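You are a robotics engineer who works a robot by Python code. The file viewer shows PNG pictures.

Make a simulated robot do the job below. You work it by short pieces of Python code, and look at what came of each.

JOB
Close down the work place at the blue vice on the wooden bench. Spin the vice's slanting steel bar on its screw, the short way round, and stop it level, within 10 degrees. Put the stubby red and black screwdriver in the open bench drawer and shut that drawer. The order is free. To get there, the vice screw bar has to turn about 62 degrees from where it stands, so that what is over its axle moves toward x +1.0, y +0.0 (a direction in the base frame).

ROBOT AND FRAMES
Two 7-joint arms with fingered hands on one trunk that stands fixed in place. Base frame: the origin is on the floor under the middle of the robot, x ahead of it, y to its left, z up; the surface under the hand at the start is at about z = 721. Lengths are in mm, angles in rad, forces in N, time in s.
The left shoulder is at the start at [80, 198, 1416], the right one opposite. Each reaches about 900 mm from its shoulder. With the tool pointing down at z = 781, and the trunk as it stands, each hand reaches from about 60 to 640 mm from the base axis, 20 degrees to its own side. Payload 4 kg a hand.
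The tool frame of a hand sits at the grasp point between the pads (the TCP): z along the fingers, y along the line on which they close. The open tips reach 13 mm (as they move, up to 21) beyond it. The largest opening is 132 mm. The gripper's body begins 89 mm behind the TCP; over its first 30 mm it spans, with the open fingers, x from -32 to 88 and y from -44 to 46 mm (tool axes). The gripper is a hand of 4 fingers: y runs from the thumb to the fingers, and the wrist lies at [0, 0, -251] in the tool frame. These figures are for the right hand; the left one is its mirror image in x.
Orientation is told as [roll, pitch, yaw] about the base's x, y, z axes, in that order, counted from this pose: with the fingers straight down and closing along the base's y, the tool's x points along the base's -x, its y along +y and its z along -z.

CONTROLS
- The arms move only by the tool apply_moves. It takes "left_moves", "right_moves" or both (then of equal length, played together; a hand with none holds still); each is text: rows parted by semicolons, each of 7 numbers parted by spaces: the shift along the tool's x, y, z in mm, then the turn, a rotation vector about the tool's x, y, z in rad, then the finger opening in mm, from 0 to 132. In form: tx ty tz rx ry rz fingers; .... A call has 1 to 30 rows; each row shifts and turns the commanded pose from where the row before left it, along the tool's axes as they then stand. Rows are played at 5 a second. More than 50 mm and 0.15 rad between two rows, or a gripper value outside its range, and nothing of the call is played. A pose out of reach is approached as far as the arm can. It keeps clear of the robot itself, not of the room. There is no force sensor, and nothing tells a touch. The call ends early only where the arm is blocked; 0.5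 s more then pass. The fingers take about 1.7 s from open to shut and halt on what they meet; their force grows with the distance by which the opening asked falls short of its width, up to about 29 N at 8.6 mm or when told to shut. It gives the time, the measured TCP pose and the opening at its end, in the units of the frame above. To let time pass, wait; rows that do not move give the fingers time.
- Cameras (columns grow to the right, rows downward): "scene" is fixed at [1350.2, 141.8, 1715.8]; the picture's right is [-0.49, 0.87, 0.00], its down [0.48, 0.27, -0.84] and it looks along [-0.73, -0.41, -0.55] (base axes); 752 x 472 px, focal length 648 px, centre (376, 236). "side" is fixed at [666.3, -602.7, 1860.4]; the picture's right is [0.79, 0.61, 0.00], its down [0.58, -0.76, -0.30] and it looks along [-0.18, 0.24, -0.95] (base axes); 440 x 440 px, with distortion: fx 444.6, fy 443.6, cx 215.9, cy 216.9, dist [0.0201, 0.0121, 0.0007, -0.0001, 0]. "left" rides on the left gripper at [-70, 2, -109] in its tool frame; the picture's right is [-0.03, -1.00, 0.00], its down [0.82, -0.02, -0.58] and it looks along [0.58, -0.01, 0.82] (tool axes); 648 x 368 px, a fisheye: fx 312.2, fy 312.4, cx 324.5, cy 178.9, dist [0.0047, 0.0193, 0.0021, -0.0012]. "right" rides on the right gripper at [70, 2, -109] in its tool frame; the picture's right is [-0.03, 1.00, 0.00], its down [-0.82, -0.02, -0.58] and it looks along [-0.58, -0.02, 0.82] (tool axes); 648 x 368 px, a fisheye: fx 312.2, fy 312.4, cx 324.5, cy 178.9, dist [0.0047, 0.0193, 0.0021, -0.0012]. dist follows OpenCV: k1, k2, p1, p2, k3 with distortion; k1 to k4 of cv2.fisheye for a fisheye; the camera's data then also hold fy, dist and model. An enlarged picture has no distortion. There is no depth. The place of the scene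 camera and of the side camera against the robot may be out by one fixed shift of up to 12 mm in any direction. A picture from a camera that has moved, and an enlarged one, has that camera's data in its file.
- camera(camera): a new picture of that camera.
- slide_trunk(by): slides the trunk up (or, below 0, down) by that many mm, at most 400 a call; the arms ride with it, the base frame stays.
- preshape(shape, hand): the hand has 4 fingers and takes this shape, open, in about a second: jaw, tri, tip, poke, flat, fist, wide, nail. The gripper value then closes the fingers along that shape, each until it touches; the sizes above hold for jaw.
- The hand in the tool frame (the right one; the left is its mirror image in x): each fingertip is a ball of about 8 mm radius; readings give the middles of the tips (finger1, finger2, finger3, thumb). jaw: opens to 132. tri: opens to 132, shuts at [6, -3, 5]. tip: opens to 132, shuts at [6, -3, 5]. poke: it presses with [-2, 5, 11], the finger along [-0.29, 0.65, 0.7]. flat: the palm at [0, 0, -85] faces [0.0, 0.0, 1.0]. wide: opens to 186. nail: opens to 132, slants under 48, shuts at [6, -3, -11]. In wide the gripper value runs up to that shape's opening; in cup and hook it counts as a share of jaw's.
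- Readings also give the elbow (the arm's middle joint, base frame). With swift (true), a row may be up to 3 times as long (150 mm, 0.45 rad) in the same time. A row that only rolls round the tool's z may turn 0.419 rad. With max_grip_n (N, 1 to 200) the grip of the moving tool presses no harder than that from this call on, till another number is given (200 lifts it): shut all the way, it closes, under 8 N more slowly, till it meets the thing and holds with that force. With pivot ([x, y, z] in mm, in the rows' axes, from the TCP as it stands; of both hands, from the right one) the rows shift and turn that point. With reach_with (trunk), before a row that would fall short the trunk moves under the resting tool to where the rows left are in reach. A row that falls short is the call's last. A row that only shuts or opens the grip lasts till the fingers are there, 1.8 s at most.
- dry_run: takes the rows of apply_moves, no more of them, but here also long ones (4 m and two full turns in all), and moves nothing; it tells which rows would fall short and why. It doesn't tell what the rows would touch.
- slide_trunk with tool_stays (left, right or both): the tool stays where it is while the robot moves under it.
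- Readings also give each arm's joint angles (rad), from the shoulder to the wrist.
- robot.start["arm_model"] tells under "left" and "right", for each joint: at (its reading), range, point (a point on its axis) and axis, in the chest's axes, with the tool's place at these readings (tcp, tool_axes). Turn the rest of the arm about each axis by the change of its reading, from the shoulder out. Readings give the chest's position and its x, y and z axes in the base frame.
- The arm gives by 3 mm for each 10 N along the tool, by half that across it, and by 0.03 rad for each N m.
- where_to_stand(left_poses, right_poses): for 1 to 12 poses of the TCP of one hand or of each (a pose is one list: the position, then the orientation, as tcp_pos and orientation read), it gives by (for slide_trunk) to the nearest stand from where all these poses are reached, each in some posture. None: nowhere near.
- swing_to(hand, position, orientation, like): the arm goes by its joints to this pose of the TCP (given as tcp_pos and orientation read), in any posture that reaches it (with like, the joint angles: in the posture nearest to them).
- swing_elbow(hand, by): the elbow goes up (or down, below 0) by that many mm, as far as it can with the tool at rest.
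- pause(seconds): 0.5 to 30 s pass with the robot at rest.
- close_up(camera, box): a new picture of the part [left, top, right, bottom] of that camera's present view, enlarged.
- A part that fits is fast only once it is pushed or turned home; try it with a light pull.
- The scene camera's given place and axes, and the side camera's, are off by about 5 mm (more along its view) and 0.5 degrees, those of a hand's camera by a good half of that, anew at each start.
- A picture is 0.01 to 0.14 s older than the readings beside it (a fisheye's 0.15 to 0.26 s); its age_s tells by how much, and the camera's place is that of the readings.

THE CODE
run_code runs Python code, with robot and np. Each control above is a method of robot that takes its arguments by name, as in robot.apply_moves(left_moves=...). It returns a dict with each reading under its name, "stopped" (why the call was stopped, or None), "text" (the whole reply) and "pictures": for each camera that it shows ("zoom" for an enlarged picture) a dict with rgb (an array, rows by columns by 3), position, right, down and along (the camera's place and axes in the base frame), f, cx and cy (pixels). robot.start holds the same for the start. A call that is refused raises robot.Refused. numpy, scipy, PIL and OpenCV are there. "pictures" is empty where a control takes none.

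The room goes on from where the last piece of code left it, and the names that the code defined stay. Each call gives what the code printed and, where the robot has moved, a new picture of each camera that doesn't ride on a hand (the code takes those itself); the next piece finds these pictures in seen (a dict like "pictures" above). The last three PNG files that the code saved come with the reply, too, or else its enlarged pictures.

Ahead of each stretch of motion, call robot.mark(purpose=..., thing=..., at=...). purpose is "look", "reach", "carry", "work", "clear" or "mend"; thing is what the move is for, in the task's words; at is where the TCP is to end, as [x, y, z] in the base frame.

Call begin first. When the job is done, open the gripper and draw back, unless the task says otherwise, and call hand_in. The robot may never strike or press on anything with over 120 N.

Request:
begin()

```text
The code runs in /workdir/runs/start0.
time_s: 0.0
left_tcp_pos: [634.5, -34.7, 1140.9]
left_orientation: [0.0, 0.002, 0.0]
left_gripper_width: 132.0
left_shape: jaw
left_fingertips: [[-17.6, 73.6, 5.2], [18.2, 74.0, 4.6], [18.1, -74.5, 5.9], [-17.9, -74.1, 4.8]]
left_joint angles: [-0.396, 1.03, 0.08, 0.934, 1.908, 2.794, -2.409]
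left_elbow: [364.9, 76.7, 1288.2]
right_tcp_pos: [328.2, -415.5, 1055.1]
right_orientation: [0.003, 0.003, 0.001]
right_gripper_width: 132.0
right_shape: jaw
right_fingertips: [[18.2, 74.4, 5.0], [-18.2, 74.3, 5.3], [-17.9, -73.9, 4.4], [17.9, -74.2, 5.2]]
right_joint angles: [0.724, -0.688, 1.511, 1.23, 1.876, 2.831, -0.421]
right_elbow: [111.4, -225.5, 1198.0]
trunk travel left (down, up): [-825.0, 15.0]
chest position: [2.6, -1.3, 1414.9]
chest axes: [[1.0, 0.0, -0.0024], [0.0, 1.0, 0.0012], [0.0024, -0.0012, 1.0]]
at 0 s; pictures: scene, side
```

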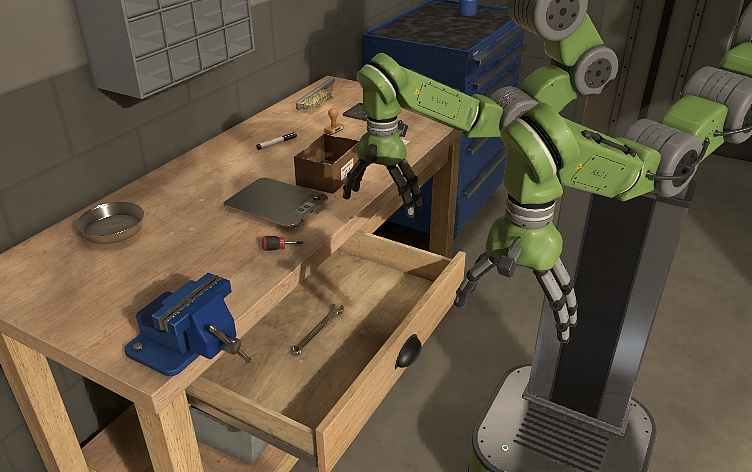

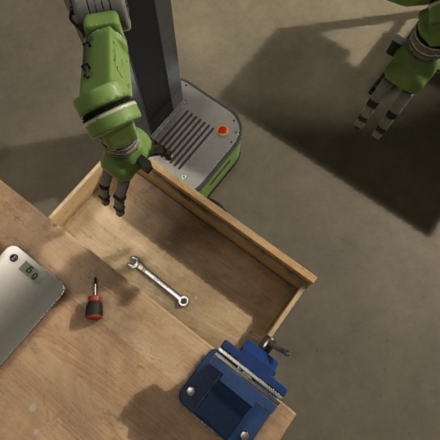

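```python
import numpy as np, cv2
from PIL import Image
print(robot.start.keys())
for k,v in robot.start['pictures'].items():
    print(k,{a:b for a,b in v.items() if a!='rgb'})
print(robot.start['arm_model'])
Z={}
def cu(name,cam,box):
    r=robot.close_up(camera=cam,box=box)
    p=r['pictures']['zoom']
    Z[name]=p
    Image.fromarray(p['rgb']).save(name+'.png')
    print(name,p['rgb'].shape,{a:b for a,b in p.items() if a!='rgb'})
    return p
cu('v_scene','scene',[150,270,280,380]);
cu('v_side','side',[225,315,305,395]);
cu('s_side','side',[55,260,135,340]);
```

```text
dict_keys(['stopped', 'text', 'time_s', 'left_tcp_pos', 'left_orientation', 'left_gripper_width', 'left_shape', 'left_fingertips', 'left_joint angles', 'left_elbow', 'right_tcp_pos', 'right_orientation', 'right_gripper_width', 'right_shape', 'right_fingertips', 'right_joint angles', 'right_elbow', 'trunk travel left (down, up)', 'chest position', 'chest axes', 'pictures', 'arm_model'])
scene {'position': array([1350.2,  141.8, 1715.8]), 'right': array([-0.4925,  0.8703,  0.    ]), 'down': array([ 0.4752,  0.2689, -0.8378]), 'along': array([-0.7291, -0.4126, -0.546 ]), 'f': 648.4, 'cx': 376.0, 'cy': 236.0, 'age_s': 0.04}
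right {'position': array([ 259.7, -414.2, 1164.7]), 'right': array([0.0259, 0.9997, 0.0011]), 'down': array([ 0.8165, -0.0218,  0.5769]), 'along': array([ 0.5767, -0.0141, -0.8168]), 'f': 312.2, 'cx': 324.5, 'cy': 178.9, 'fy': 312.4, 'dist': array([ 0.0047,  0.0193,  0.0021, -0.0012]), 'model': 'fisheye', 'age_s': 0.184}
left {'position': array([ 703.8,  -32.4, 1249.5]), 'right': array([ 2.750e-02, -9.996e-01, -6.000e-04]), 'down': array([-0.8148, -0.0228,  0.5793]), 'along': array([-0.5791, -0.0155, -0.8151]), 'f': 312.2, 'cx': 324.5, 'cy': 178.9, 'fy': 312.4, 'dist': array([ 0.0047,  0.0193,  0.0021, -0.0012]), 'model': 'fisheye', 'age_s': 0.184}
side {'position': array([ 666.3, -602.7, 1860.4]), 'right': array([0.7947, 0.607 , 0.    ]), 'down': array([ 0.5784, -0.7573, -0.3033]), 'along': array([-0.1841,  0.241 , -0.9529]), 'f': 444.6, 'cx': 215.9, 'cy': 216.9, 'fy': 443.6, 'dist': array([ 0.0201,  0.0121,  0.0007, -0.0001,  0.    ]), 'model': 'radial', 'age_s': 0.031}
{'left': {'at': [-0.39532, 1.02992, 0.08116, 0.9334, 1.90782, 2.79427, -2.4089], 'range': [[-1.8675, 1.8675], [-1.15192, 2.16421], [-0.45379, 1.65806], [0.03491, 2.56563], [-2.86234, 2.86234], [-2.86234, 2.86234], [-3.00197, 3.00197]], 'point': [[76.4, 199.3, 100.1], [76.6, 199.2, 0.1], [209.7, 143.7, -86.0], [363.4, 79.5, -127.8], [458.7, 39.7, -115.0], [628.9, -31.3, -19.9], [629.2, -31.4, -89.9]], 'axis': [[-0.0024, 0.0012, 1.0], [-0.3852, -0.9229, 0.0002], [-0.3852, -0.9229, 0.0002], [-0.3852, -0.9229, 0.0002], [-0.8201, 0.3422, -0.4586], [-0.6457, 0.5799, 0.4968], [-0.0039, 0.0015, 1.0]], 'slides': [False, False, False, False, False, False, False], 'tcp': [629.9, -31.7, -271.2], 'tool_axes': [[-1.0, -0.0001, -0.0039], [-0.0001, 1.0, -0.0015], [0.0039, -0.0015, -1.0]]}, 'right': {'at': [0.72449, -0.68801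, 1.51163, 1.23046, 1.87553, 2.8304, -0.42028], 'range': [[-1.8675, 1.8675], [-1.15192, 2.16421], [-0.45379, 1.65806], [0.03491, 2.56563], [-2.86234, 2.86234], [-2.86234, 2.86234], [-3.00197, 3.00197]], 'point': [[76.4, -195.7, 100.6], [76.6, -195.9, 0.6], [-2.9, -125.3, -129.5], [107.9, -223.3, -216.8], [185.1, -291.7, -203.0], [322.4, -413.4, -106.1], [322.7, -413.5, -176.1]], 'axis': [[0.0024, -0.0012, -1.0], [-0.6628, -0.7488, -0.0007], [-0.6628, -0.7488, -0.0007], [-0.6628, -0.7488, -0.0007], [0.6619, -0.5863, 0.467], [0.7925, -0.354, -0.4966], [0.0038, -0.0014, -1.0]], 'slides': [False, False, False, False, False, False, False], 'tcp': [323.4, -413.7, -357.5], 'tool_axes': [[-1.0, 0.0, -0.0038], [0.0, 1.0, -0.0014], [0.0038, -0.0014, -1.0]]}}
v_scene (472, 752, 3) {'position': array([1350.2,  141.8, 1715.8]), 'right': array([-0.4925,  0.8703,  0.    ]), 'down': array([ 0.4752,  0.2689, -0.8378]), 'along': array([-0.7291, -0.4126, -0.546 ]), 'f': 2782.2, 'cx': 1066.8, 'cy': -145.9, 'age_s': 0.04}
v_side (440, 440, 3) {'position': array([ 666.3, -602.7, 1860.4]), 'right': array([0.7947, 0.607 , 0.    ]), 'down': array([ 0.5784, -0.7573, -0.3033]), 'along': array([-0.1841,  0.241 , -0.9529]), 'f': 2448.5, 'cx': -49.9, 'cy': -539.4, 'age_s': 0.031}
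s_side (440, 440, 3) {'position': array([ 666.3, -602.7, 1860.4]), 'right': array([0.7947, 0.607 , 0.    ]), 'down': array([ 0.5784, -0.7573, -0.3033]), 'along': array([-0.1841,  0.241 , -0.9529]), 'f': 2446.0, 'cx': 883.0, 'cy': -236.7, 'age_s': 0.031}
at 0 s; pictures: v_scene.png, v_side.png, s_side.png
```

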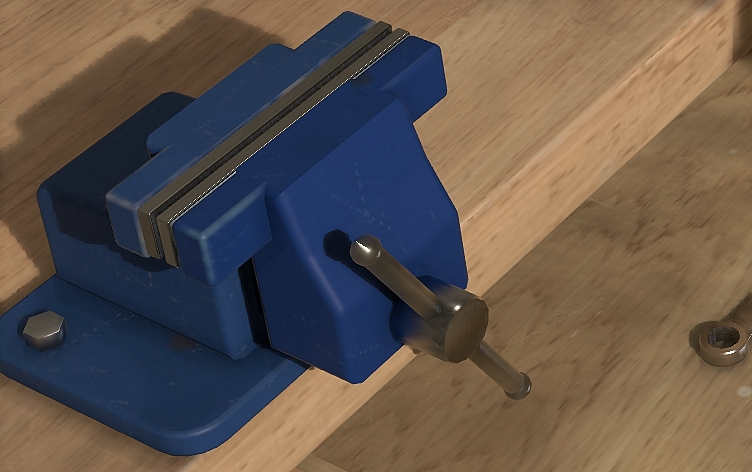

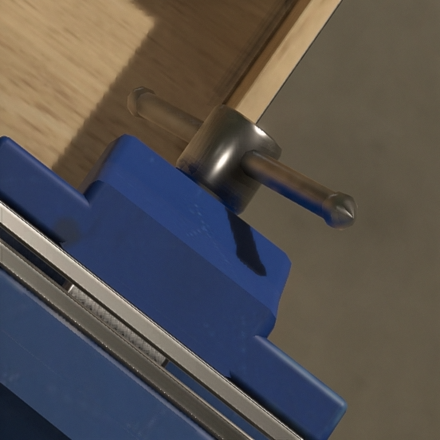

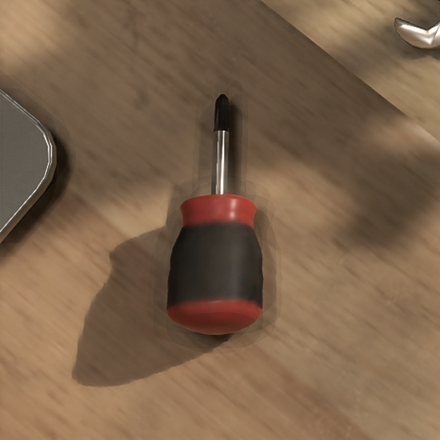

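```python
cu('s_scene','scene',[245,220,320,267]);
cu('d_scene','scene',[290,220,490,472]);
H={}
for c in ['left','right']:
    r=robot.camera(camera=c); H[c]=r['pictures'][c]
im=np.vstack([H['left']['rgb'],H['right']['rgb']])
Image.fromarray(cv2.resize(im,None,fx=1.5,fy=1.5,interpolation=cv2.INTER_CUBIC)).save('hands.png')
```

```text
s_scene (472, 752, 3) {'position': array([1350.2,  141.8, 1715.8]), 'right': array([-0.4925,  0.8703,  0.    ]), 'down': array([ 0.4752,  0.2689, -0.8378]), 'along': array([-0.7291, -0.4126, -0.546 ]), 'f': 6501.3, 'cx': 1313.5, 'cy': 160.8, 'age_s': 0.04}
d_scene (472, 752, 3) {'position': array([1350.2,  141.8, 1715.8]), 'right': array([-0.4925,  0.8703,  0.    ]), 'down': array([ 0.4752,  0.2689, -0.8378]), 'along': array([-0.7291, -0.4126, -0.546 ]), 'f': 1214.5, 'cx': 349.8, 'cy': 30.0, 'age_s': 0.04}
at 0 s; pictures: s_scene.png, d_scene.png, hands.png
```

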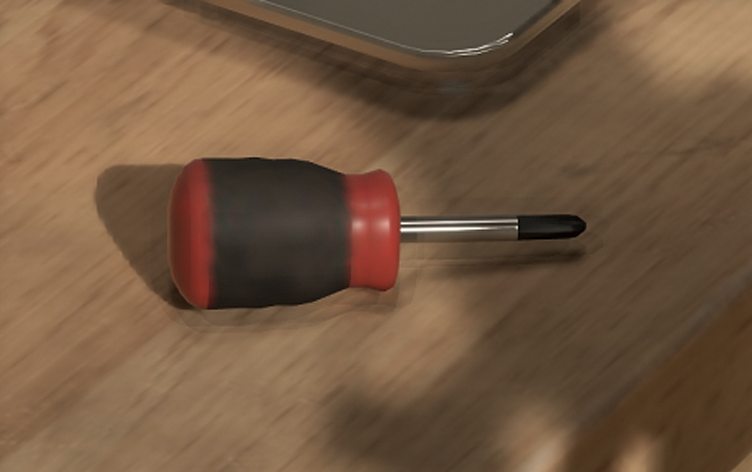

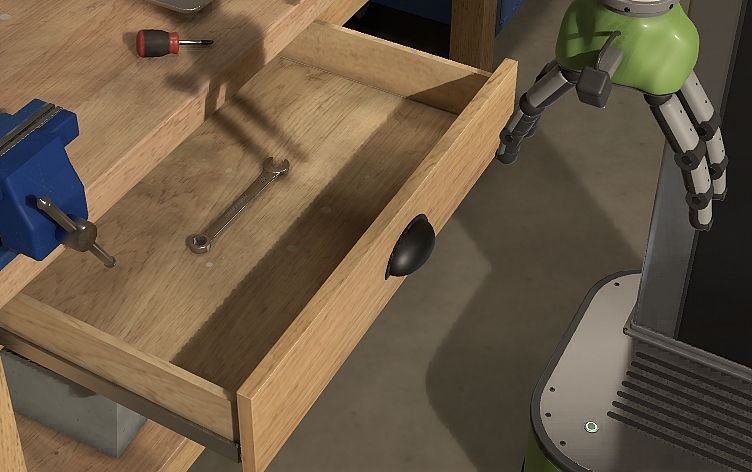

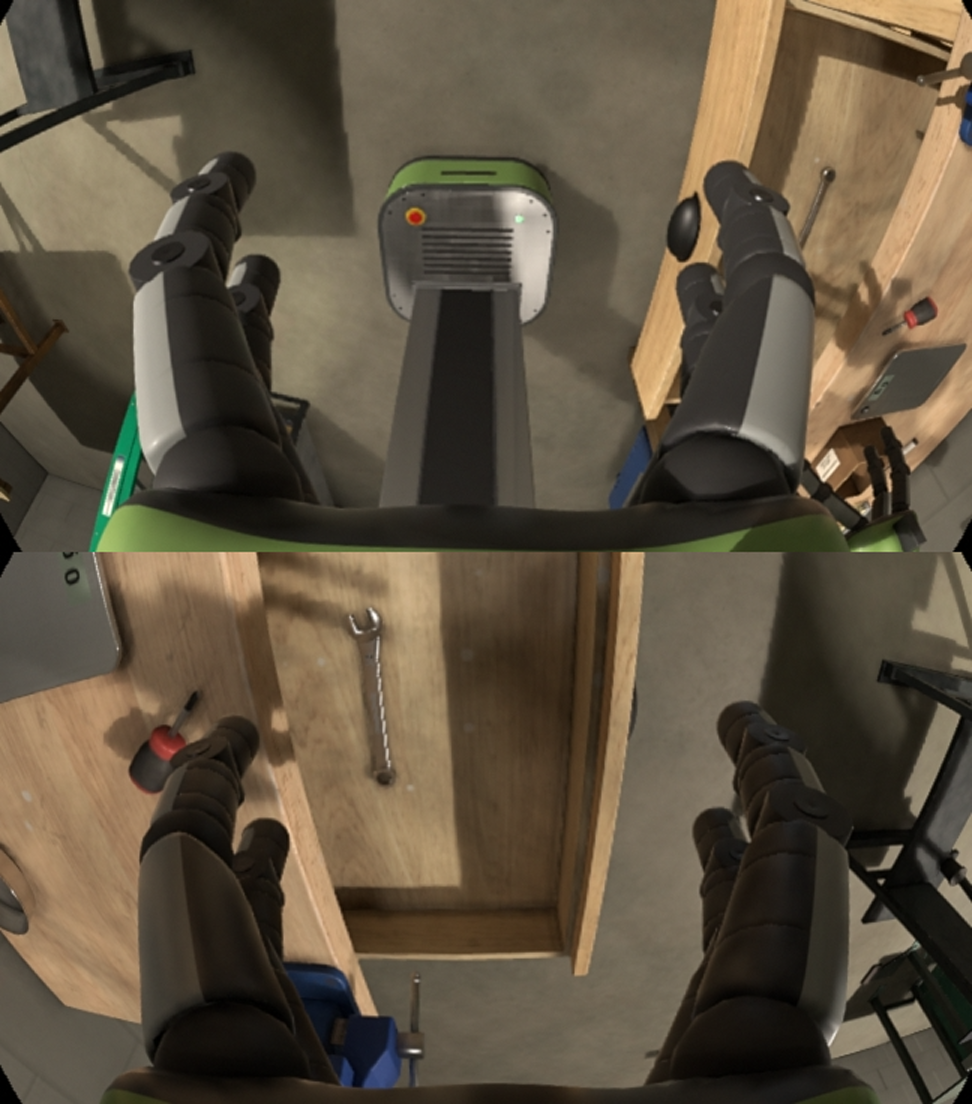

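```python
def ray(p,u,v):
    K=np.array([[p['f'],0,p['cx']],[0,p.get('fy',p['f']),p['cy']],[0,0,1.]])
    pt=np.array([[[u,v]]],float)
    m=p.get('model')
    if m=='fisheye': x,y=cv2.fisheye.undistortPoints(pt,K,np.array(p['dist']))[0,0]
    elif m=='radial': x,y=cv2.undistortPoints(pt,K,np.array(p['dist']))[0,0]
    else: x,y=(u-p['cx'])/p['f'],(v-p['cy'])/p['f']
    d=p['along']+x*p['right']+y*p['down']
    return np.array(p['position']),d/np.linalg.norm(d)
def proj(p,X):
    X=np.atleast_2d(np.array(X,float))-p['position']
    c=np.stack([X@p['right'],X@p['down'],X@p['along']],1)
    K=np.array([[p['f'],0,p['cx']],[0,p.get('fy',p['f']),p['cy']],[0,0,1.]])
    m=p.get('model')
    if m=='fisheye': return cv2.fisheye.projectPoints(c[None],np.zeros(3),np.zeros(3),K,np.array(p['dist']))[0][0]
    return cv2.projectPoints(c,np.zeros(3),np.zeros(3),K,np.array(p.get('dist',np.zeros(5))))[0][:,0]
def tri(*obs):
    A=np.zeros((3,3));b=np.zeros(3);rs=[ray(*o) for o in obs]
    for o,d in rs:
        M=np.eye(3)-np.outer(d,d);A+=M;b+=M@o
    X=np.linalg.solve(A,b)
    return X.round(1),[round(float(np.linalg.norm(np.cross(X-o,d))),1) for o,d in rs]
def onz(p,u,v,z):
    o,d=ray(p,u,v);return (o+d*(z-o[2])/d[2]).round(1)
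S=robot.start['pictures']
print('bar top',tri((Z['v_scene'],366,251),(Z['v_side'],340,210)))
print('bar low',tri((Z['v_scene'],518,386),(Z['v_side'],142,103)))
print('hub face',tri((Z['v_scene'],467,330),(Z['v_side'],250,128)))
print('sd tip',tri((Z['s_scene'],586,225),(Z['s_side'],222,94)))
print('sd collar',tri((Z['s_scene'],398,229),(Z['s_side'],219,200)))
print('sd butt',tri((Z['s_scene'],170,234),(Z['s_side'],214,332)))
print('drawer near corner',tri((Z['d_scene'],245,395),(S['side'],314,280)))
print('wrench ring',tri((Z['d_scene'],200,243),(S['side'],183,301),(H['right'],256.5,149)))
print('wrench jaw',tri((Z['d_scene'],276,168),(S['side'],134,263),(H['right'],243.5,50)))
cu('d_side','side',[220,230,340,350]);
cu('d_side2','side',[30,130,250,350]);
cu('r_vice','right',[180,258,360,360]);
```

```text
bar top (array([ 763.5, -511.7,  985.8]), [3.7, 3.7])
bar low (array([ 692.4, -512. ,  853.1]), [4.3, 4.3])
hub face (array([ 727.7, -501. ,  919.8]), [4.1, 4.1])
sd tip (array([ 346.8, -624.5,  881.2]), [4.7, 4.7])
sd collar (array([ 375.9, -656.4,  886.6]), [4.8, 4.8])
sd butt (array([ 410.1, -694.9,  892.6]), [5.0, 5.0])
drawer near corner (array([ 740.1, -319.6,  816. ]), [4.0, 4.0])
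wrench ring (array([ 512.2, -538.3,  717.9]), [3.5, 5.7, 4.3])
wrench jaw (array([ 346.5, -538.4,  712.3]), [4.5, 6.7, 4.0])
d_side (440, 440, 3) {'position': array([ 666.3, -602.7, 1860.4]), 'right': array([0.7947, 0.607 , 0.    ]), 'down': array([ 0.5784, -0.7573, -0.3033]), 'along': array([-0.1841,  0.241 , -0.9529]), 'f': 1630.6, 'cx': -14.8, 'cy': -48.2, 'age_s': 0.031}
d_side2 (440, 440, 3) {'position': array([ 666.3, -602.7, 1860.4]), 'right': array([0.7947, 0.607 , 0.    ]), 'down': array([ 0.5784, -0.7573, -0.3033]), 'along': array([-0.1841,  0.241 , -0.9529]), 'f': 888.6, 'cx': 370.8, 'cy': 173.9, 'age_s': 0.031}
r_vice (648, 648, 3) {'position': array([ 259.7, -414.2, 1164.7]), 'right': array([0.0259, 0.9997, 0.0011]), 'down': array([ 0.8165, -0.0218,  0.5769]), 'along': array([ 0.5767, -0.0141, -0.8168]), 'f': 935.1, 'cx': 528.0, 'cy': -128.2, 'age_s': 0.184}
at 0 s; pictures: d_side.png, d_side2.png, r_vice.png
```

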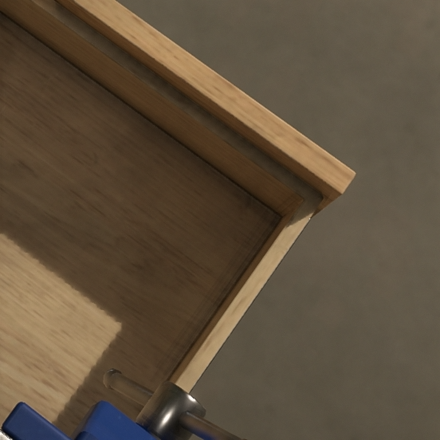

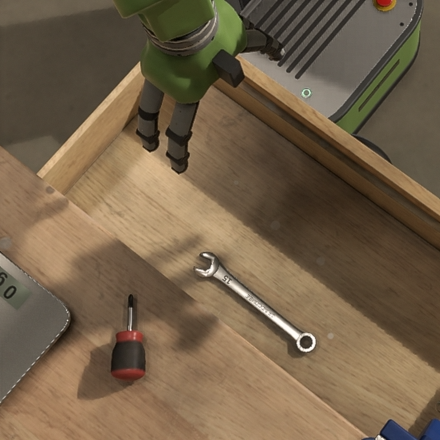

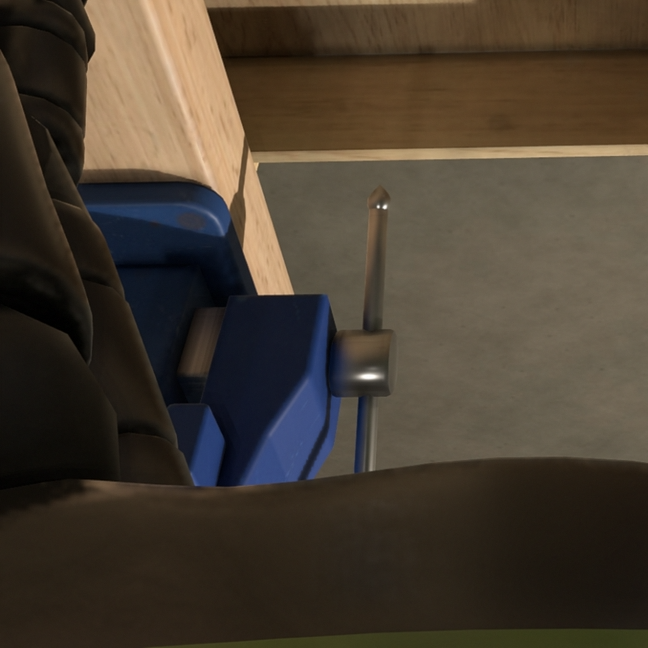

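```python
cu('r_sd','right',[70,75,170,175]);
cu('l_sd','left',[560,170,648,258]);
cu('l_bar','left',[568,10,648,90]);
for n,pts in [('r_sd',[[346.8,-624.5,881.2],[375.9,-656.4,886.6],[410.1,-694.9,892.6]]),('l_sd',[[346.8,-624.5,881.2],[375.9,-656.4,886.6],[410.1,-694.9,892.6]]),('l_bar',[[692.4,-512,853.1],[727.7,-501,919.8]]),('r_vice',[[692.4,-512,853.1],[727.7,-501,919.8]])]:
    print(n,proj(Z[n],pts).round(0).tolist())
```

```text
r_sd (648, 648, 3) {'position': array([ 259.7, -414.2, 1164.7]), 'right': array([0.0259, 0.9997, 0.0011]), 'down': array([ 0.8165, -0.0218,  0.5769]), 'along': array([ 0.5767, -0.0141, -0.8168]), 'f': 1171.6, 'cx': 1278.6, 'cy': 592.6, 'age_s': 0.184}
l_sd (648, 648, 3) {'position': array([ 703.8,  -32.4, 1249.5]), 'right': array([ 2.750e-02, -9.996e-01, -6.000e-04]), 'down': array([-0.8148, -0.0228,  0.5793]), 'along': array([-0.5791, -0.0155, -0.8151]), 'f': 904.2, 'cx': -838.9, 'cy': 162.0, 'age_s': 0.184}
l_bar (648, 648, 3) {'position': array([ 703.8,  -32.4, 1249.5]), 'right': array([ 2.750e-02, -9.996e-01, -6.000e-04]), 'down': array([-0.8148, -0.0228,  0.5793]), 'along': array([-0.5791, -0.0155, -0.8151]), 'f': 364.6, 'cx': -134.1, 'cy': 781.8, 'age_s': 0.184}
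r_sd [[422.0, 231.0], [336.0, 355.0], [241.0, 488.0]]
l_sd [[181.0, 321.0], [284.0, 292.0], [417.0, 253.0]]
l_bar [[384.0, 555.0], [519.0, 504.0]]
r_vice [[367.0, 197.0], [379.0, 354.0]]
at 0 s; pictures: r_sd.png, l_sd.png, l_bar.png
```

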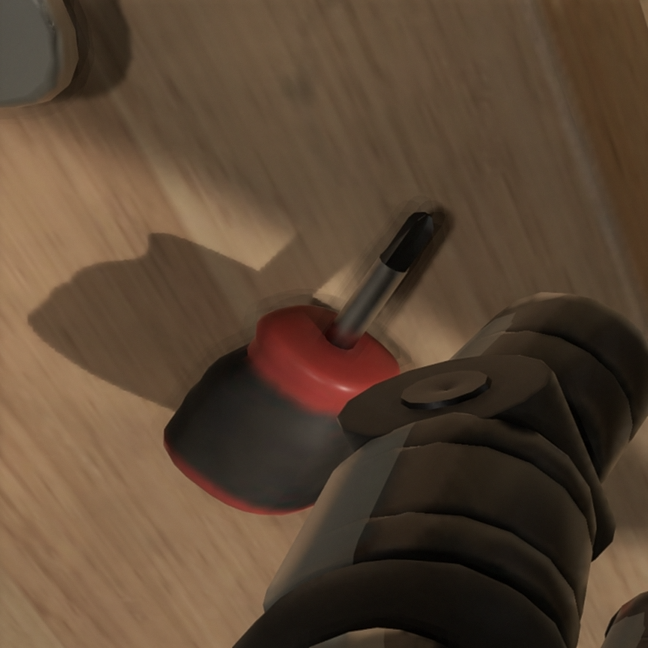

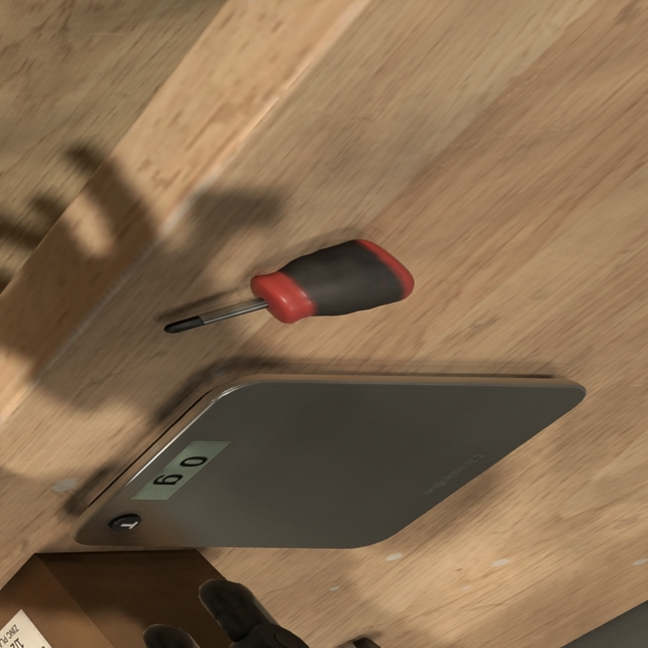

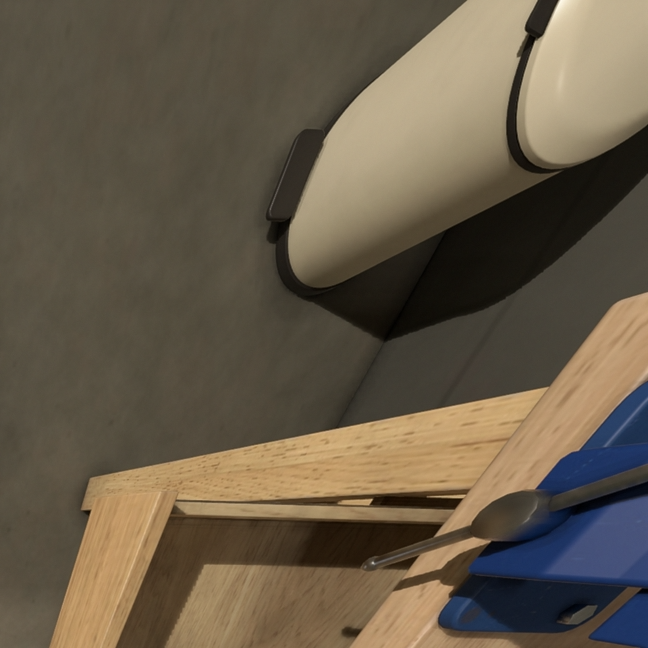

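```python
from scipy.optimize import least_squares
from scipy.spatial.transform import Rotation as Rot
# observations: name -> list of (cam, picture, u, v, sigma_px)
OB={
'bar_top':[('scene',Z['v_scene'],366,251,2),('side',Z['v_side'],340,210,2)],
'bar_low':[('scene',Z['v_scene'],518,386,2),('side',Z['v_side'],142,103,2),('right',Z['r_vice'],379,200,2),('left',Z['l_bar'],371,565,2)],
'hub':[('scene',Z['v_scene'],467,330,2),('side',Z['v_side'],250,128,5),('right',Z['r_vice'],394,362,3),('left',Z['l_bar'],503,516,4)],
'sd_tip':[('scene',Z['s_scene'],586,225,3),('side',Z['s_side'],222,94,2),('right',Z['r_sd'],425,214,4),('left',Z['l_sd'],165,329,2)],
'sd_band':[('scene',Z['s_scene'],518,227,3),('side',Z['s_side'],221.5,131,2),('right',Z['r_sd'],394,259,4),('left',Z['l_sd'],200,321,2)],
'sd_collar':[('scene',Z['s_scene'],398,229,5),('side',Z['s_side'],219,200,4),('right',Z['r_sd'],344,335,4),('left',Z['l_sd'],266,303,3)],
'sd_butt':[('scene',Z['s_scene'],170,234,5),('side',Z['s_side'],214,332,4)],
'ring':[('scene',Z['d_scene'],200,243,1.5),('side',Z['d_side2'],306.5,342,1),('right',H['right'],256.5,149,1),('left',H['left'],552,117,1)],
'dr_corner':[('scene',Z['d_scene'],251,398,1.5),('side',Z['d_side'],355,173,2),('right',H['right'],392,282,1),('left',Z['l_bar'],91,490,6)],
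}
OB['dr_corner']=OB['dr_corner'][:3]
cams=['scene','side','right','left']
def adj(p,c):
    q=dict(p);R=Rot.from_rotvec(c[3:]).as_matrix()
    q['position']=p['position']+c[:3]
    for k in('right','down','along'):q[k]=R@p[k]
    return q
def BA(OB):
    names=list(OB)
    X0=np.array([tri(*[(o[1],o[2],o[3]) for o in OB[n]])[0] for n in names])
    def res(x):
        C=dict(zip(cams,x[:24].reshape(4,6)));sh=x[24:27];X=x[27:].reshape(-1,3);r=[]
        for n,P in zip(names,X):
            for c,p,u,v,s in OB[n]:
                cc=C[c].copy()
                if c in('scene','side'):cc[:3]+=sh
                r+=list((proj(adj(p,cc),P)[0]-[u,v])/s)
        for c in cams:
            k=1 if c in('scene','side') else .55
            r+=list(C[c][:3]/(3.5*k))+list(C[c][3:]/(0.006*k))
        r+=list(sh/5)
        return np.array(r)
    s=least_squares(res,np.r_[np.zeros(27),X0.ravel()],x_scale=np.r_[np.tile([1,1,1,.001,.001,.001],4),np.ones(3+X0.size)])
    C=dict(zip(cams,s.x[:24].reshape(4,6).copy()))
    for c in('scene','side'):C[c][:3]+=s.x[24:27]
    print('cost',s.cost)
    for c in cams:print(c,C[c][:3].round(1),np.degrees(C[c][3:]).round(2))
    P=dict(zip(names,s.x[27:].reshape(-1,3)))
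    for n in names:print(n,P[n].round(1))
    return C,P
C,P=BA(OB)
A=lambda n,c:adj(Z[n],C[c])
print('front top corners',onz(A('d_scene','scene'),518,61,P['dr_corner'][2]),onz(A('d_scene','scene'),505,59,P['dr_corner'][2]),onz(A('d_scene','scene'),238,393,P['dr_corner'][2]))
cu('b_scene','scene',[100,330,340,472]);
cu('b_scene2','scene',[280,130,480,280]);
```

```text
cost 6.72005018392599
scene [-6.2  3.6  3.5] [0.13 0.   0.17]
side [-6.1  5.6  4.2] [0.22 0.2  0.03]
right [ 0.2 -0.7 -1.7] [-0.04  0.15 -0.04]
left [0.5 0.1 1.2] [-0.08 -0.   -0.05]
bar_top [ 757.1 -505.   988.7]
bar_low [ 685.6 -505.1  856.3]
hub [ 721.5 -493.6  923.7]
sd_tip [ 340.3 -618.6  884.4]
sd_band [ 350.6 -629.9  886.3]
sd_collar [ 368.9 -650.2  889.1]
sd_butt [ 403.3 -688.9  895. ]
ring [ 506.6 -532.5  723.4]
dr_corner [ 734.9 -303.6  823.4]
front top corners [ 106.9 -306.2  823.4] [ 111.1 -322.7  823.4] [ 736.6 -317.8  823.4]
b_scene (472, 752, 3) {'position': array([1350.2,  141.8, 1715.8]), 'right': array([-0.4925,  0.8703,  0.    ]), 'down': array([ 0.4752,  0.2689, -0.8378]), 'along': array([-0.7291, -0.4126, -0.546 ]), 'f': 2031.7, 'cx': 864.8, 'cy': -267.5, 'age_s': 0.04}
b_scene2 (472, 752, 3) {'position': array([1350.2,  141.8, 1715.8]), 'right': array([-0.4925,  0.8703,  0.    ]), 'down': array([ 0.4752,  0.2689, -0.8378]), 'along': array([-0.7291, -0.4126, -0.546 ]), 'f': 2040.3, 'cx': 363.4, 'cy': 333.5, 'age_s': 0.04}
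at 0 s; pictures: b_scene.png, b_scene2.png
```

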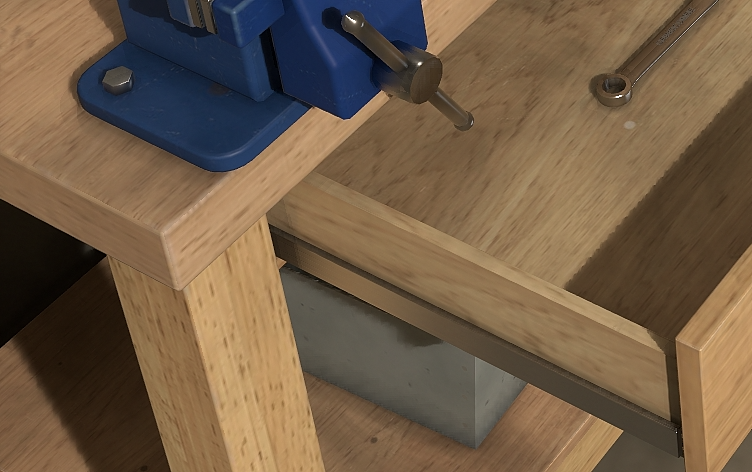

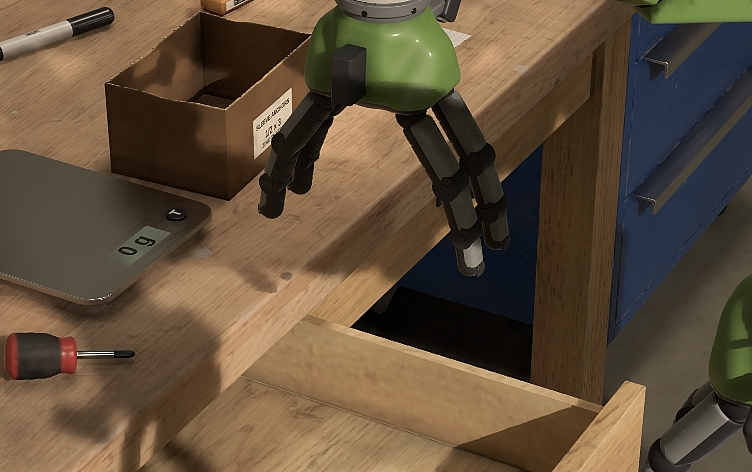

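```python
sc=adj(S['scene'],C['scene']);sd=adj(S['side'],C['side']);hl=adj(H['left'],C['left']);hr=adj(H['right'],C['right'])
print('box on right hand',tri((A('d_side2','side'),230,70),(A('b_scene2','scene'),348,75)))
print('bench corner',tri((A('b_scene','scene'),163,232),(sd,295,412)))
print('pull',tri((A('d_scene','scene'),414,245),(hl,455,152)))
print('scale corner',tri((A('b_scene2','scene'),95,299),(A('d_side2','side'),70,318)))
print('spot',tri((A('b_scene2','scene'),286,275),(A('d_side2','side'),49,189)))
for z in (875,):
    print('edge',onz(A('d_side2','side'),0,147,z),onz(A('d_side2','side'),370,438,z))
def ony(p,u,v,y):
    o,d=ray(p,u,v);return (o+d*(y-o[1])/d[1]).round(1)
def onx(p,u,v,x):
    o,d=ray(p,u,v);return (o+d*(x-o[0])/d[0]).round(1)
print('front bottom',ony(A('d_scene','scene'),497,155,-305),ony(A('d_scene','scene'),400,288,-305),ony(A('d_scene','scene'),270,465,-305))
print('pull outline',[ony(A('d_scene','scene'),u,v,-304) for u,v in [(422,214),(386,279),(400,235)]])
print('under corner',ony(A('b_scene','scene'),179,291,-565))
print('hub dia',np.hypot(489-445,0)/2782*np.linalg.norm(P['hub']-sc['position']), 68/935*np.linalg.norm(P['hub']-hr['position']))
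print('sd dia',96/2446*(P['sd_butt']-sd['position'])@sd['along'])
R0=np.diag([-1.,1,-1])
def ori2R(o): return Rot.from_euler('xyz',o).as_matrix()@R0
def R2ori(R): return Rot.from_matrix(R@R0.T).as_euler('xyz')
def Rzy(z,y):
    z=np.array(z,float);z/=np.linalg.norm(z);y=np.array(y,float);y-=z*(y@z);y/=np.linalg.norm(y)
    return np.stack([np.cross(y,z),y,z],1)
def pose(p,R): return [float(a) for a in list(p)+list(R2ori(R))]
bar=P['bar_top']-P['bar_low'];print(np.degrees(np.arctan2(bar[2],bar[0])),np.linalg.norm(bar))
a=P['sd_tip']-P['sd_butt'];print(np.degrees(np.arctan2(a[1],a[0])),np.linalg.norm(a))
for nm,ps in [('sd',[pose([388,-672,892],ori2R([0,0,-.84]))]),('drop',[pose([420,-430,740],ori2R([0,0,-.84]))]),
  ('bar0',[pose([721,-505,922],Rzy([0,-1,0],[-.88,0,.47]))]),('bar1',[pose([721,-505,922],Rzy([0,-1,0],[0,0,1]))]),
  ('bar0t',[pose([721,-505,922],Rzy([.3,-1,0],[-.88,0,.47]))]),('bar1t',[pose([721,-505,922],Rzy([.3,-1,0],[0,0,1]))])]:
    print(nm,robot.where_to_stand(right_poses=ps)['text'])
```

```text
box on right hand (array([ 372.1, -418.1, 1172.9]), [0.1, 0.1])
bench corner (array([ 849. , -578.6,  874.3]), [1.9, 1.9])
pull (array([ 430.9, -288.3,  770.8]), [2.2, 2.2])
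scale corner (array([ 308.6, -677.5,  896. ]), [0.7, 0.7])
spot (array([ 180.5, -585.4,  877.8]), [0.6, 0.6])
edge [  96.4 -582.4  875. ] [ 644.4 -578.7  875. ]
front bottom [ 156.3 -305.   702.3] [ 432.1 -305.   698.8] [ 709.8 -305.   697.2]
pull outline [array([ 383.5, -304. ,  775.3]), array([ 470.1, -304. ,  746.4]), array([ 438.7, -304. ,  787.1])]
under corner [ 860.3 -565.   845.2]
hub dia 18.90482719465748 38.247062221695494
sd dia 37.20852902963966
61.6126778426444 150.48516334264687
131.83911049488395 95.0130019077497
sd by: -200.0
drop by: -200.0
bar0 by: None
bar1 by: None
bar0t by: -500.0
bar1t by: -500.0
at 0 s; pictures: scene, side
```

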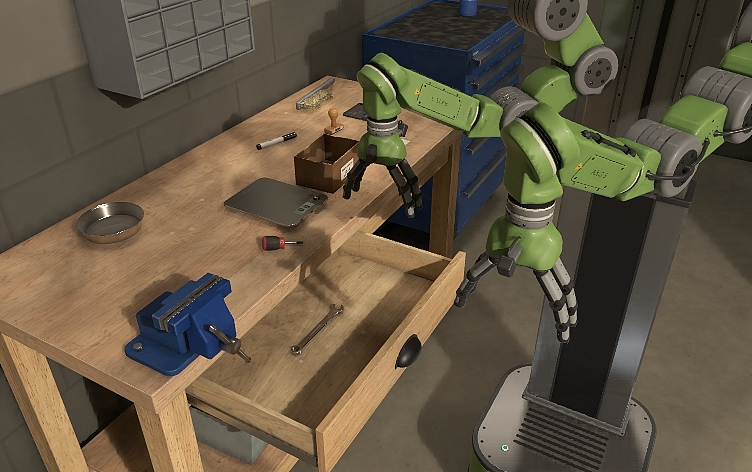

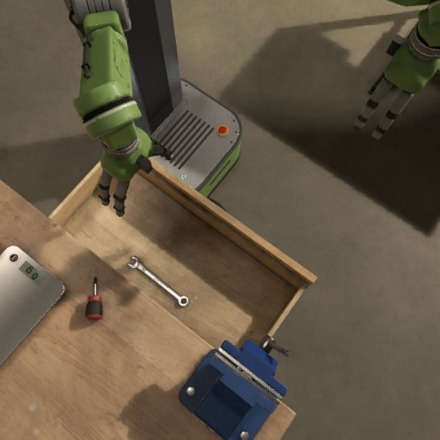

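```python
AM=robot.start['arm_model']['right']
q0=np.array(AM['at']);rng=np.array(AM['range']);pts=np.array(AM['point']);axs=np.array(AM['axis']);axs/=np.linalg.norm(axs,axis=1)[:,None]
CH=np.array(robot.start['chest position']);CA=np.array(robot.start['chest axes']).T
def fk(q,dz=0):
    R=np.eye(3);t=np.zeros(3);J=[]
    for i in range(7):
        J.append(R@pts[i]+t)
        Ri=Rot.from_rotvec(axs[i]*(q[i]-q0[i])).as_matrix()
        t=t+R@(pts[i]-Ri@pts[i]);R=R@Ri
    o=CH+[0,0,dz]
    return o+CA@(R@np.array(AM['tcp'])+t),CA@R@np.array(AM['tool_axes']).T,np.array([o+CA@j for j in J])
def ik(p,R,qs,dz):
    def r(q):
        a,b,_=fk(q,dz)
        return np.r_[a-p,300*Rot.from_matrix(b@R.T).as_rotvec(),0.5*(q-qs)]
    s=least_squares(r,np.clip(qs,rng[:,0]+.021,rng[:,1]-.021),bounds=(rng[:,0]+.02,rng[:,1]-.02))
    return s.x,np.linalg.norm(r(s.x)[:6])
def interp(p0,R0_,p1,R1,n):
    rv=Rot.from_matrix(R1@R0_.T).as_rotvec()
    return [(np.array(p0)+(np.array(p1)-np.array(p0))*k/n,Rot.from_rotvec(rv*k/n).as_matrix()@R0_) for k in range(1,n+1)]
def sim(ways,q,dz,show=True):
    p,R,_=fk(q,dz)
    for nm,p1,R1 in ways:
        e=0
        for a,b in interp(p,R,p1,R1,6):
            q,er=ik(a,b,q,dz);e=max(e,er)
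        p,R=np.array(p1,float),R1
        if show:print(' ',nm,'err %.1f'%e,q.round(2),'elbow',fk(q,dz)[2][3].round(0))
    return q
Rg=ori2R([0,0,np.radians(-48.2)])
def Rbar(th,al,s=1):
    b=np.array([np.cos(th),0,np.sin(th)]);n=np.array([-np.sin(th),0,np.cos(th)])
    return Rzy(np.array([0,-1,0])*np.cos(al)+b*np.sin(al),s*n)
cb=(P['bar_top']+P['bar_low'])/2
th0=np.radians(61.6)
gb=lambda th,r=50:cb-r*np.array([np.cos(th),0,np.sin(th)])
for dz in(-200,-300,-400):
    print(dz)
    q=q0.copy()
    for d in np.linspace(0,dz,6)[1:]:q,_=ik(np.array([328,-415,1055.]),ori2R([0,0,0]),q,d)
    q=sim([('above',[388,-672,960],Rg),('sd',[388,-672,892],Rg),('up',[400,-450,960],Rg),('drop',[400,-440,742],Rg),('out',[450,-400,880],Rg)],q,dz)
    for s in(1,-1):
        Rp=Rzy([0,-np.cos(.6),-np.sin(.6)],[s,0,0]);print(' x axis',Rp[:,0].round(2))
        q2=sim([('front',[510,-270,780],Rp),('shut',[510,-580,780],Rp),('prebar',gb(th0)+[0,60,0],Rbar(th0,0,-s)),('bar',gb(th0),Rbar(th0,0,-s)),('end',gb(0),Rbar(0,0,-s))],q,dz)
cu('ap','scene',[400,120,480,200]);cu('ap2','scene',[130,370,230,440]);
```

```text
-200
  above err 4.3 [0.99 0.69 0.79 0.55 1.93 2.77 0.21] elbow [ 231. -430. 1107.]
  sd err 0.0 [0.99 0.64 0.58 0.74 2.09 2.59 0.36] elbow [ 227. -425. 1058.]
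  up err 35.4 [ 0.67 -0.21  1.64  0.67  1.86  2.84  0.47] elbow [ 187. -282. 1063.]
  drop err 10.6 [ 0.65 -0.24  0.97  1.1   2.29  2.31  0.92] elbow [ 157. -256.  950.]
  out err 0.0 [ 0.5  -0.23  1.45  0.8   1.95  2.74  0.72] elbow [ 196. -261. 1029.]
 x axis [ 0.    0.56 -0.83]
  front err 0.0 [-0.3   0.05  0.66  0.91  1.31  2.34  2.4 ] elbow [ 217. -154.  943.]
  shut err 0.0 [0.39 0.15 0.52 0.96 1.77 1.53 2.42] elbow [ 226. -257.  940.]
  prebar err 43.6 [-0.    1.07 -0.21  0.33  1.03  1.79  2.47] elbow [ 378. -196. 1053.]
  bar err 45.5 [ 0.1   1.07 -0.21  0.33  1.05  1.66  2.53] elbow [ 377. -226. 1053.]
  end err 39.9 [ 0.1   1.11 -0.21  0.33  1.    1.75  1.37] elbow [ 383. -226. 1065.]
 x axis [ 0.   -0.56  0.83]
  front err 0.0 [-0.3  -0.04  1.31  0.06  1.53  2.06 -0.32] elbow [ 236. -148. 1031.]
  shut err 0.0 [ 0.39  0.03  1.18  0.15  1.76  1.34 -0.42] elbow [ 241. -263. 1021.]
  prebar err 43.7 [-0.    1.07 -0.21  0.33  1.03  1.79 -0.67] elbow [ 378. -196. 1053.]
  bar err 45.6 [ 0.1   1.07 -0.21  0.33  1.05  1.66 -0.62] elbow [ 377. -226. 1053.]
  end err 40.0 [ 0.1   1.11 -0.21  0.33  1.    1.75 -1.77] elbow [ 383. -226. 1065.]
-300
  above err 24.1 [0.99 0.91 0.99 0.15 1.86 2.84 0.14] elbow [ 232. -432. 1101.]
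  sd err 0.0 [0.99 0.73 0.92 0.38 1.94 2.76 0.22] elbow [ 230. -430. 1040.]
  up err 85.2 [0.67 0.38 1.64 0.05 1.86 2.84 0.47] elbow [ 235. -320. 1064.]
  drop err 73.2 [ 0.65 -0.32  1.34  0.98  2.02  2.67  0.64] elbow [ 167. -264.  899.]
  out err 38.5 [ 0.5  -0.03  1.64  0.48  1.86  2.84  0.63] elbow [ 220. -274.  989.]
 x axis [ 0.    0.56 -0.83]
  front err 0.0 [-0.3  -0.06  1.01  0.89  1.08  2.58  2.04] elbow [ 220. -153.  878.]
  shut err 0.0 [0.39 0.07 0.79 1.02 1.73 1.73 2.14] elbow [ 230. -259.  865.]
  prebar err 11.5 [-0.01  1.2  -0.21  0.33  0.97  1.88  2.29] elbow [ 397. -195.  994.]
  bar err 13.3 [ 0.09  1.21 -0.21  0.33  1.01  1.75  2.35] elbow [ 395. -226.  994.]
  end err 8.2 [ 0.09  1.55 -0.43  0.05  0.97  1.81  1.4 ] elbow [ 413. -229. 1071.]
 x axis [ 0.   -0.56  0.83]
  front err 0.8 [-0.3  -0.14  1.61  0.06  1.38  2.26 -0.61] elbow [ 220. -153.  968.]
  shut err 0.0 [ 0.39 -0.08  1.44  0.24  1.77  1.51 -0.69] elbow [ 227. -257.  948.]
  prebar err 11.5 [-0.01  1.2  -0.21  0.33  0.97  1.88 -0.85] elbow [ 397. -195.  994.]
  bar err 13.4 [ 0.09  1.21 -0.21  0.33  1.01  1.75 -0.79] elbow [ 395. -226.  994.]
  end err 8.3 [ 0.09  1.55 -0.43  0.05  0.97  1.81 -1.74] elbow [ 413. -229. 1071.]
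-400
  above err 29.8 [0.99 1.43 0.58 0.05 1.86 2.84 0.14] elbow [ 245. -451. 1096.]
  sd err 22.7 [0.99 1.02 0.98 0.05 1.86 2.84 0.14] elbow [ 232. -432. 1031.]
  up err 126.5 [0.67 0.54 1.64 0.05 1.86 2.84 0.47] elbow [ 239. -323.  996.]
  drop err 112.1 [ 0.65 -0.29  1.64  0.74  1.86  2.84  0.49] elbow [ 178. -272.  853.]
  out err 80.5 [0.5  0.42 1.64 0.05 1.86 2.84 0.63] elbow [ 255. -293.  971.]
 x axis [ 0.    0.56 -0.83]
  front err 7.9 [-0.3  -0.08  1.34  0.73  0.82  2.79  1.7 ] elbow [ 230. -150.  830.]
  shut err 0.0 [0.39 0.1  1.   0.99 1.65 1.92 1.89] elbow [ 248. -266.  803.]
  prebar err 0.0 [-0.01  1.    0.28  0.31  0.95  1.92  2.01] elbow [ 392. -195.  911.]
  bar err 0.0 [0.09 1.04 0.23 0.31 1.02 1.78 2.09] elbow [ 394. -226.  914.]
  end err 0.0 [0.09 0.79 0.77 0.09 1.03 1.78 0.93] elbow [ 366. -224.  932.]
 x axis [ 0.   -0.56  0.83]
  front err 34.4 [-0.3  -0.13  1.64  0.34  1.05  2.59 -1.13] elbow [ 220. -153.  874.]
  shut err 0.0 [ 0.39 -0.03  1.39  0.58  1.71  1.79 -1.07] elbow [ 234. -260.  847.]
  prebar err 0.0 [-0.01  1.03  0.35  0.14  0.95  1.92 -1.06] elbow [ 395. -195.  931.]
  bar err 0.0 [ 0.09  1.06  0.29  0.16  1.01  1.78 -1.  ] elbow [ 396. -226.  931.]
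  end err 0.0 [ 0.09  0.8   0.79  0.05  1.02  1.78 -2.19] elbow [ 366. -224.  937.]
ap (472, 752, 3) {'position': array([1350.2,  141.8, 1715.8]), 'right': array([-0.4925,  0.8703,  0.    ]), 'down': array([ 0.4752,  0.2689, -0.8378]), 'along': array([-0.7291, -0.4126, -0.546 ]), 'f': 3825.6, 'cx': -1.6, 'cy': 684.4, 'age_s': 0.04}
ap2 (472, 752, 3) {'position': array([1350.2,  141.8, 1715.8]), 'right': array([-0.4925,  0.8703,  0.    ]), 'down': array([ 0.4752,  0.2689, -0.8378]), 'along': array([-0.7291, -0.4126, -0.546 ]), 'f': 4372.1, 'cx': 1697.6, 'cy': -903.5, 'age_s': 0.04}
at 0 s; pictures: ap.png, ap2.png
```

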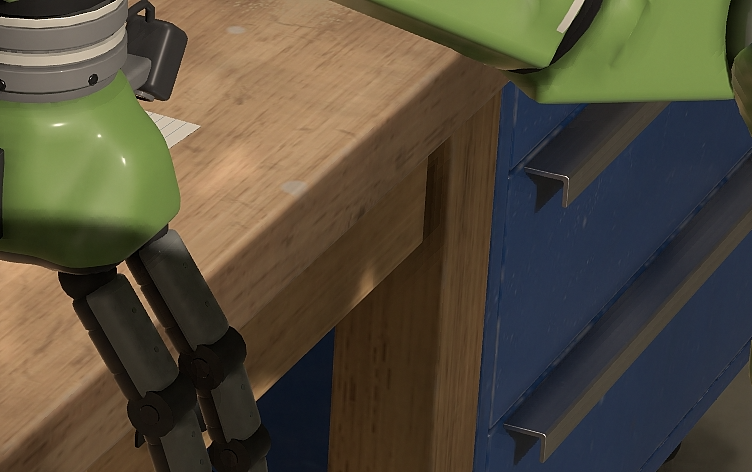

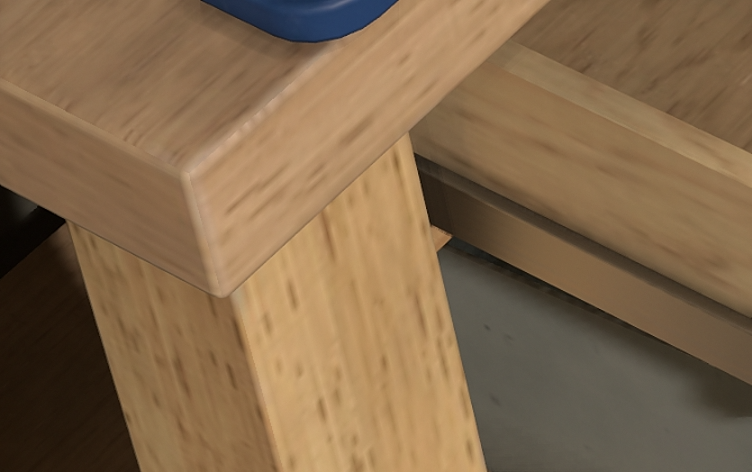

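```python
def Rbar2(th,ga,al=0):
    b=np.array([np.cos(th),0,np.sin(th)]);n=np.array([-np.sin(th),0,np.cos(th)]);my=np.array([0,-1.,0])
    z=my*np.cos(ga)-n*np.sin(ga);y=-(n*np.cos(ga)+my*np.sin(ga))
    z=z*np.cos(al)+b*np.sin(al)
    return Rzy(z,y)
for dz in(0,-100,-130):
    print(dz)
    q=q0.copy()
    q=sim([('above',[385,-669,955],Rg),('sd',[385,-669,900],Rg),('up',[385,-640,935],Rg),('over',[380,-470,925],Rg),('drop',[380,-440,745],Rg),('out',[400,-420,850],Rg)],q,dz)
    Rp=Rzy([0,-np.cos(.6),-np.sin(.6)],[1,0,0])
    q=sim([('front',[510,-270,780],Rp),('shut',[510,-595,780],Rp)],q,dz)
for dz,ga in[(-200,30),(-300,15),(-350,15),(-400,10)]:
    print(dz,ga);ga=np.radians(ga)
    q2,_=ik(np.array([560,-480,800.]),Rp,q,dz)
    sim([('pre',gb(th0)-60*Rbar2(th0,ga)[:,2],Rbar2(th0,ga)),('bar',gb(th0),Rbar2(th0,ga)),('mid',gb(th0/2),Rbar2(th0/2,ga)),('end',gb(0),Rbar2(0,ga)),('off',gb(0)-100*Rbar2(0,ga)[:,2],Rbar2(0,ga))],q2,dz)
def rows_for(p,R,targets):
    # targets: list of (p,R,grip), one a row
    out=[]
    for p1,R1,g in targets:
        t=R.T@(np.array(p1,float)-p);rv=Rot.from_matrix(R.T@R1).as_rotvec()
        out.append(' '.join('%.2f'%v for v in t)+' '+' '.join('%.5f'%v for v in rv)+' %.1f'%g)
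        p,R=np.array(p1,float),R1
    return '; '.join(out)
p=np.array(robot.start['right_tcp_pos']);R=ori2R(robot.start['right_orientation'])
print(robot.dry_run(right_moves=rows_for(p,R,[([385,-669,955],Rg,70),([385,-669,900],Rg,70),([385,-640,935],Rg,70),([380,-470,925],Rg,70),([380,-440,745],Rg,70),([400,-420,850],Rg,70),([510,-270,780],Rp,0),([510,-595,780],Rp,0)]))['text'])
```

```text
0
  above err 0.0 [1.   0.62 0.32 0.74 2.44 2.07 0.72] elbow [ 218. -411. 1209.]
  sd err 0.0 [1.   0.7  0.16 0.65 2.57 1.83 0.84] elbow [ 220. -415. 1205.]
  up err 0.0 [0.97 0.5  0.36 0.83 2.43 2.09 0.73] elbow [ 210. -387. 1185.]
  over err 0.0 [ 0.74 -0.09  0.64  1.31  2.25  2.37  0.79] elbow [ 156. -267. 1123.]
  drop err 0.0 [0.68 0.08 0.21 1.06 2.66 1.62 1.25] elbow [ 154. -258. 1097.]
  out err 0.0 [ 0.61 -0.08  0.46  1.29  2.45  2.06  1.11] elbow [ 148. -245. 1105.]
  front err 43.0 [-0.28  0.49 -0.21  0.89  1.69  1.85  2.98] elbow [ 234. -152. 1116.]
  shut err 41.8 [ 0.45  0.61 -0.21  0.69  1.79  1.06  2.98] elbow [ 255. -281. 1137.]
-100
  above err 0.0 [1.   0.61 0.5  0.81 2.17 2.48 0.44] elbow [ 222. -418. 1135.]
  sd err 0.0 [1.   0.62 0.35 0.84 2.31 2.28 0.59] elbow [ 219. -413. 1114.]
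  up err 0.0 [0.97 0.48 0.56 0.9  2.15 2.51 0.45] elbow [ 216. -395. 1111.]
  over err 0.0 [ 0.74 -0.19  1.04  1.2   1.87  2.83  0.41] elbow [ 167. -277. 1067.]
  drop err 0.0 [ 0.68 -0.06  0.4   1.33  2.45  2.06  1.04] elbow [ 141. -247. 1001.]
  out err 0.0 [ 0.61 -0.16  0.72  1.38  2.14  2.52  0.81] elbow [ 155. -250. 1026.]
  front err 0.0 [-0.3   0.34  0.11  0.92  1.51  2.09  2.77] elbow [ 232. -149. 1020.]
  shut err 0.0 [0.42 0.46 0.03 0.84 1.76 1.28 2.77] elbow [ 248. -272. 1032.]
-130
  above err 0.0 [1.   0.62 0.57 0.78 2.08 2.6  0.35] elbow [ 225. -422. 1120.]
  sd err 0.0 [1.   0.62 0.41 0.85 2.23 2.4  0.5 ] elbow [ 221. -416. 1093.]
  up err 0.0 [0.97 0.48 0.64 0.86 2.05 2.63 0.35] elbow [ 218. -398. 1096.]
  over err 0.0 [ 0.74 -0.26  1.28  1.03  1.86  2.84  0.4 ] elbow [ 168. -277. 1066.]
  drop err 0.0 [ 0.68 -0.15  0.59  1.29  2.39  2.15  0.98] elbow [ 141. -247.  982.]
  out err 0.0 [ 0.61 -0.25  0.95  1.26  2.09  2.58  0.76] elbow [ 157. -251. 1017.]
  front err 0.0 [-0.3   0.24  0.27  0.95  1.45  2.18  2.64] elbow [ 224. -152.  992.]
  shut err 0.0 [0.42 0.35 0.17 0.9  1.78 1.36 2.64] elbow [ 238. -267. 1000.]
-200 30
  pre err 0.0 [0.08 0.26 0.41 1.05 1.57 1.28 2.04] elbow [ 254. -211.  944.]
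  bar err 0.0 [0.18 0.43 0.3  0.88 1.59 1.12 2.17] elbow [ 285. -234.  962.]
  mid err 0.0 [0.17 0.48 0.48 0.76 1.68 1.46 1.42] elbow [ 311. -236.  998.]
  end err 0.0 [0.15 0.82 0.39 0.39 1.56 1.75 0.93] elbow [ 369. -241. 1075.]
  off err 0.0 [0.01 0.74 0.59 0.39 1.42 2.02 0.76] elbow [ 364. -199. 1087.]
-300 15
  pre err 0.0 [0.01 0.51 0.45 0.78 1.25 1.62 1.98] elbow [ 320. -200.  902.]
  bar err 0.0 [0.12 0.62 0.36 0.69 1.31 1.47 2.09] elbow [ 335. -227.  915.]
  mid err 0.0 [0.11 0.6  0.52 0.61 1.35 1.64 1.41] elbow [ 340. -227.  937.]
  end err 0.0 [0.11 0.77 0.54 0.38 1.28 1.81 0.86] elbow [ 366. -229.  986.]
  off err 0.0 [-0.05  0.75  0.64  0.35  1.13  2.05  0.73] elbow [ 365. -182.  997.]
-350 15
  pre err 0.0 [0.01 0.49 0.57 0.78 1.27 1.64 1.86] elbow [ 323. -200.  868.]
  bar err 0.0 [0.12 0.59 0.49 0.71 1.34 1.5  1.95] elbow [ 337. -227.  879.]
  mid err 0.0 [0.11 0.6  0.64 0.6  1.35 1.67 1.3 ] elbow [ 343. -227.  906.]
  end err 0.0 [0.11 0.78 0.65 0.36 1.27 1.84 0.75] elbow [ 367. -229.  958.]
  off err 0.0 [-0.05  0.78  0.73  0.31  1.11  2.08  0.63] elbow [ 367. -182.  972.]
-400 10
  pre err 0.0 [0.   0.62 0.6  0.64 1.16 1.74 1.82] elbow [ 347. -198.  854.]
  bar err 0.0 [0.1  0.7  0.53 0.59 1.24 1.6  1.91] elbow [ 356. -226.  863.]
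  mid err 0.0 [0.1  0.68 0.69 0.49 1.25 1.72 1.28] elbow [ 355. -226.  884.]
  end err 0.0 [0.1  0.8  0.72 0.29 1.19 1.83 0.73] elbow [ 368. -227.  927.]
  off err 0.0 [-0.06  0.81  0.78  0.25  1.03  2.07  0.62] elbow [ 368. -179.  939.]
right hand would fall short: row 7, 8 (row 7: joint 7 at its end (1 is at the shoulder); short by 25.0 mm and 0.157 rad; the last pose is in reach with the trunk moved by -150.0 mm; with reach_with the robot looks for a place from which the rows are in reach)
right fingertips at the last pose, as now bent (base frame): [[584.0, -590.0, 765.0], [584.0, -610.0, 795.0], [436.0, -610.0, 794.0], [436.0, -590.0, 764.0]]
at 0 s; pictures: scene, side
```

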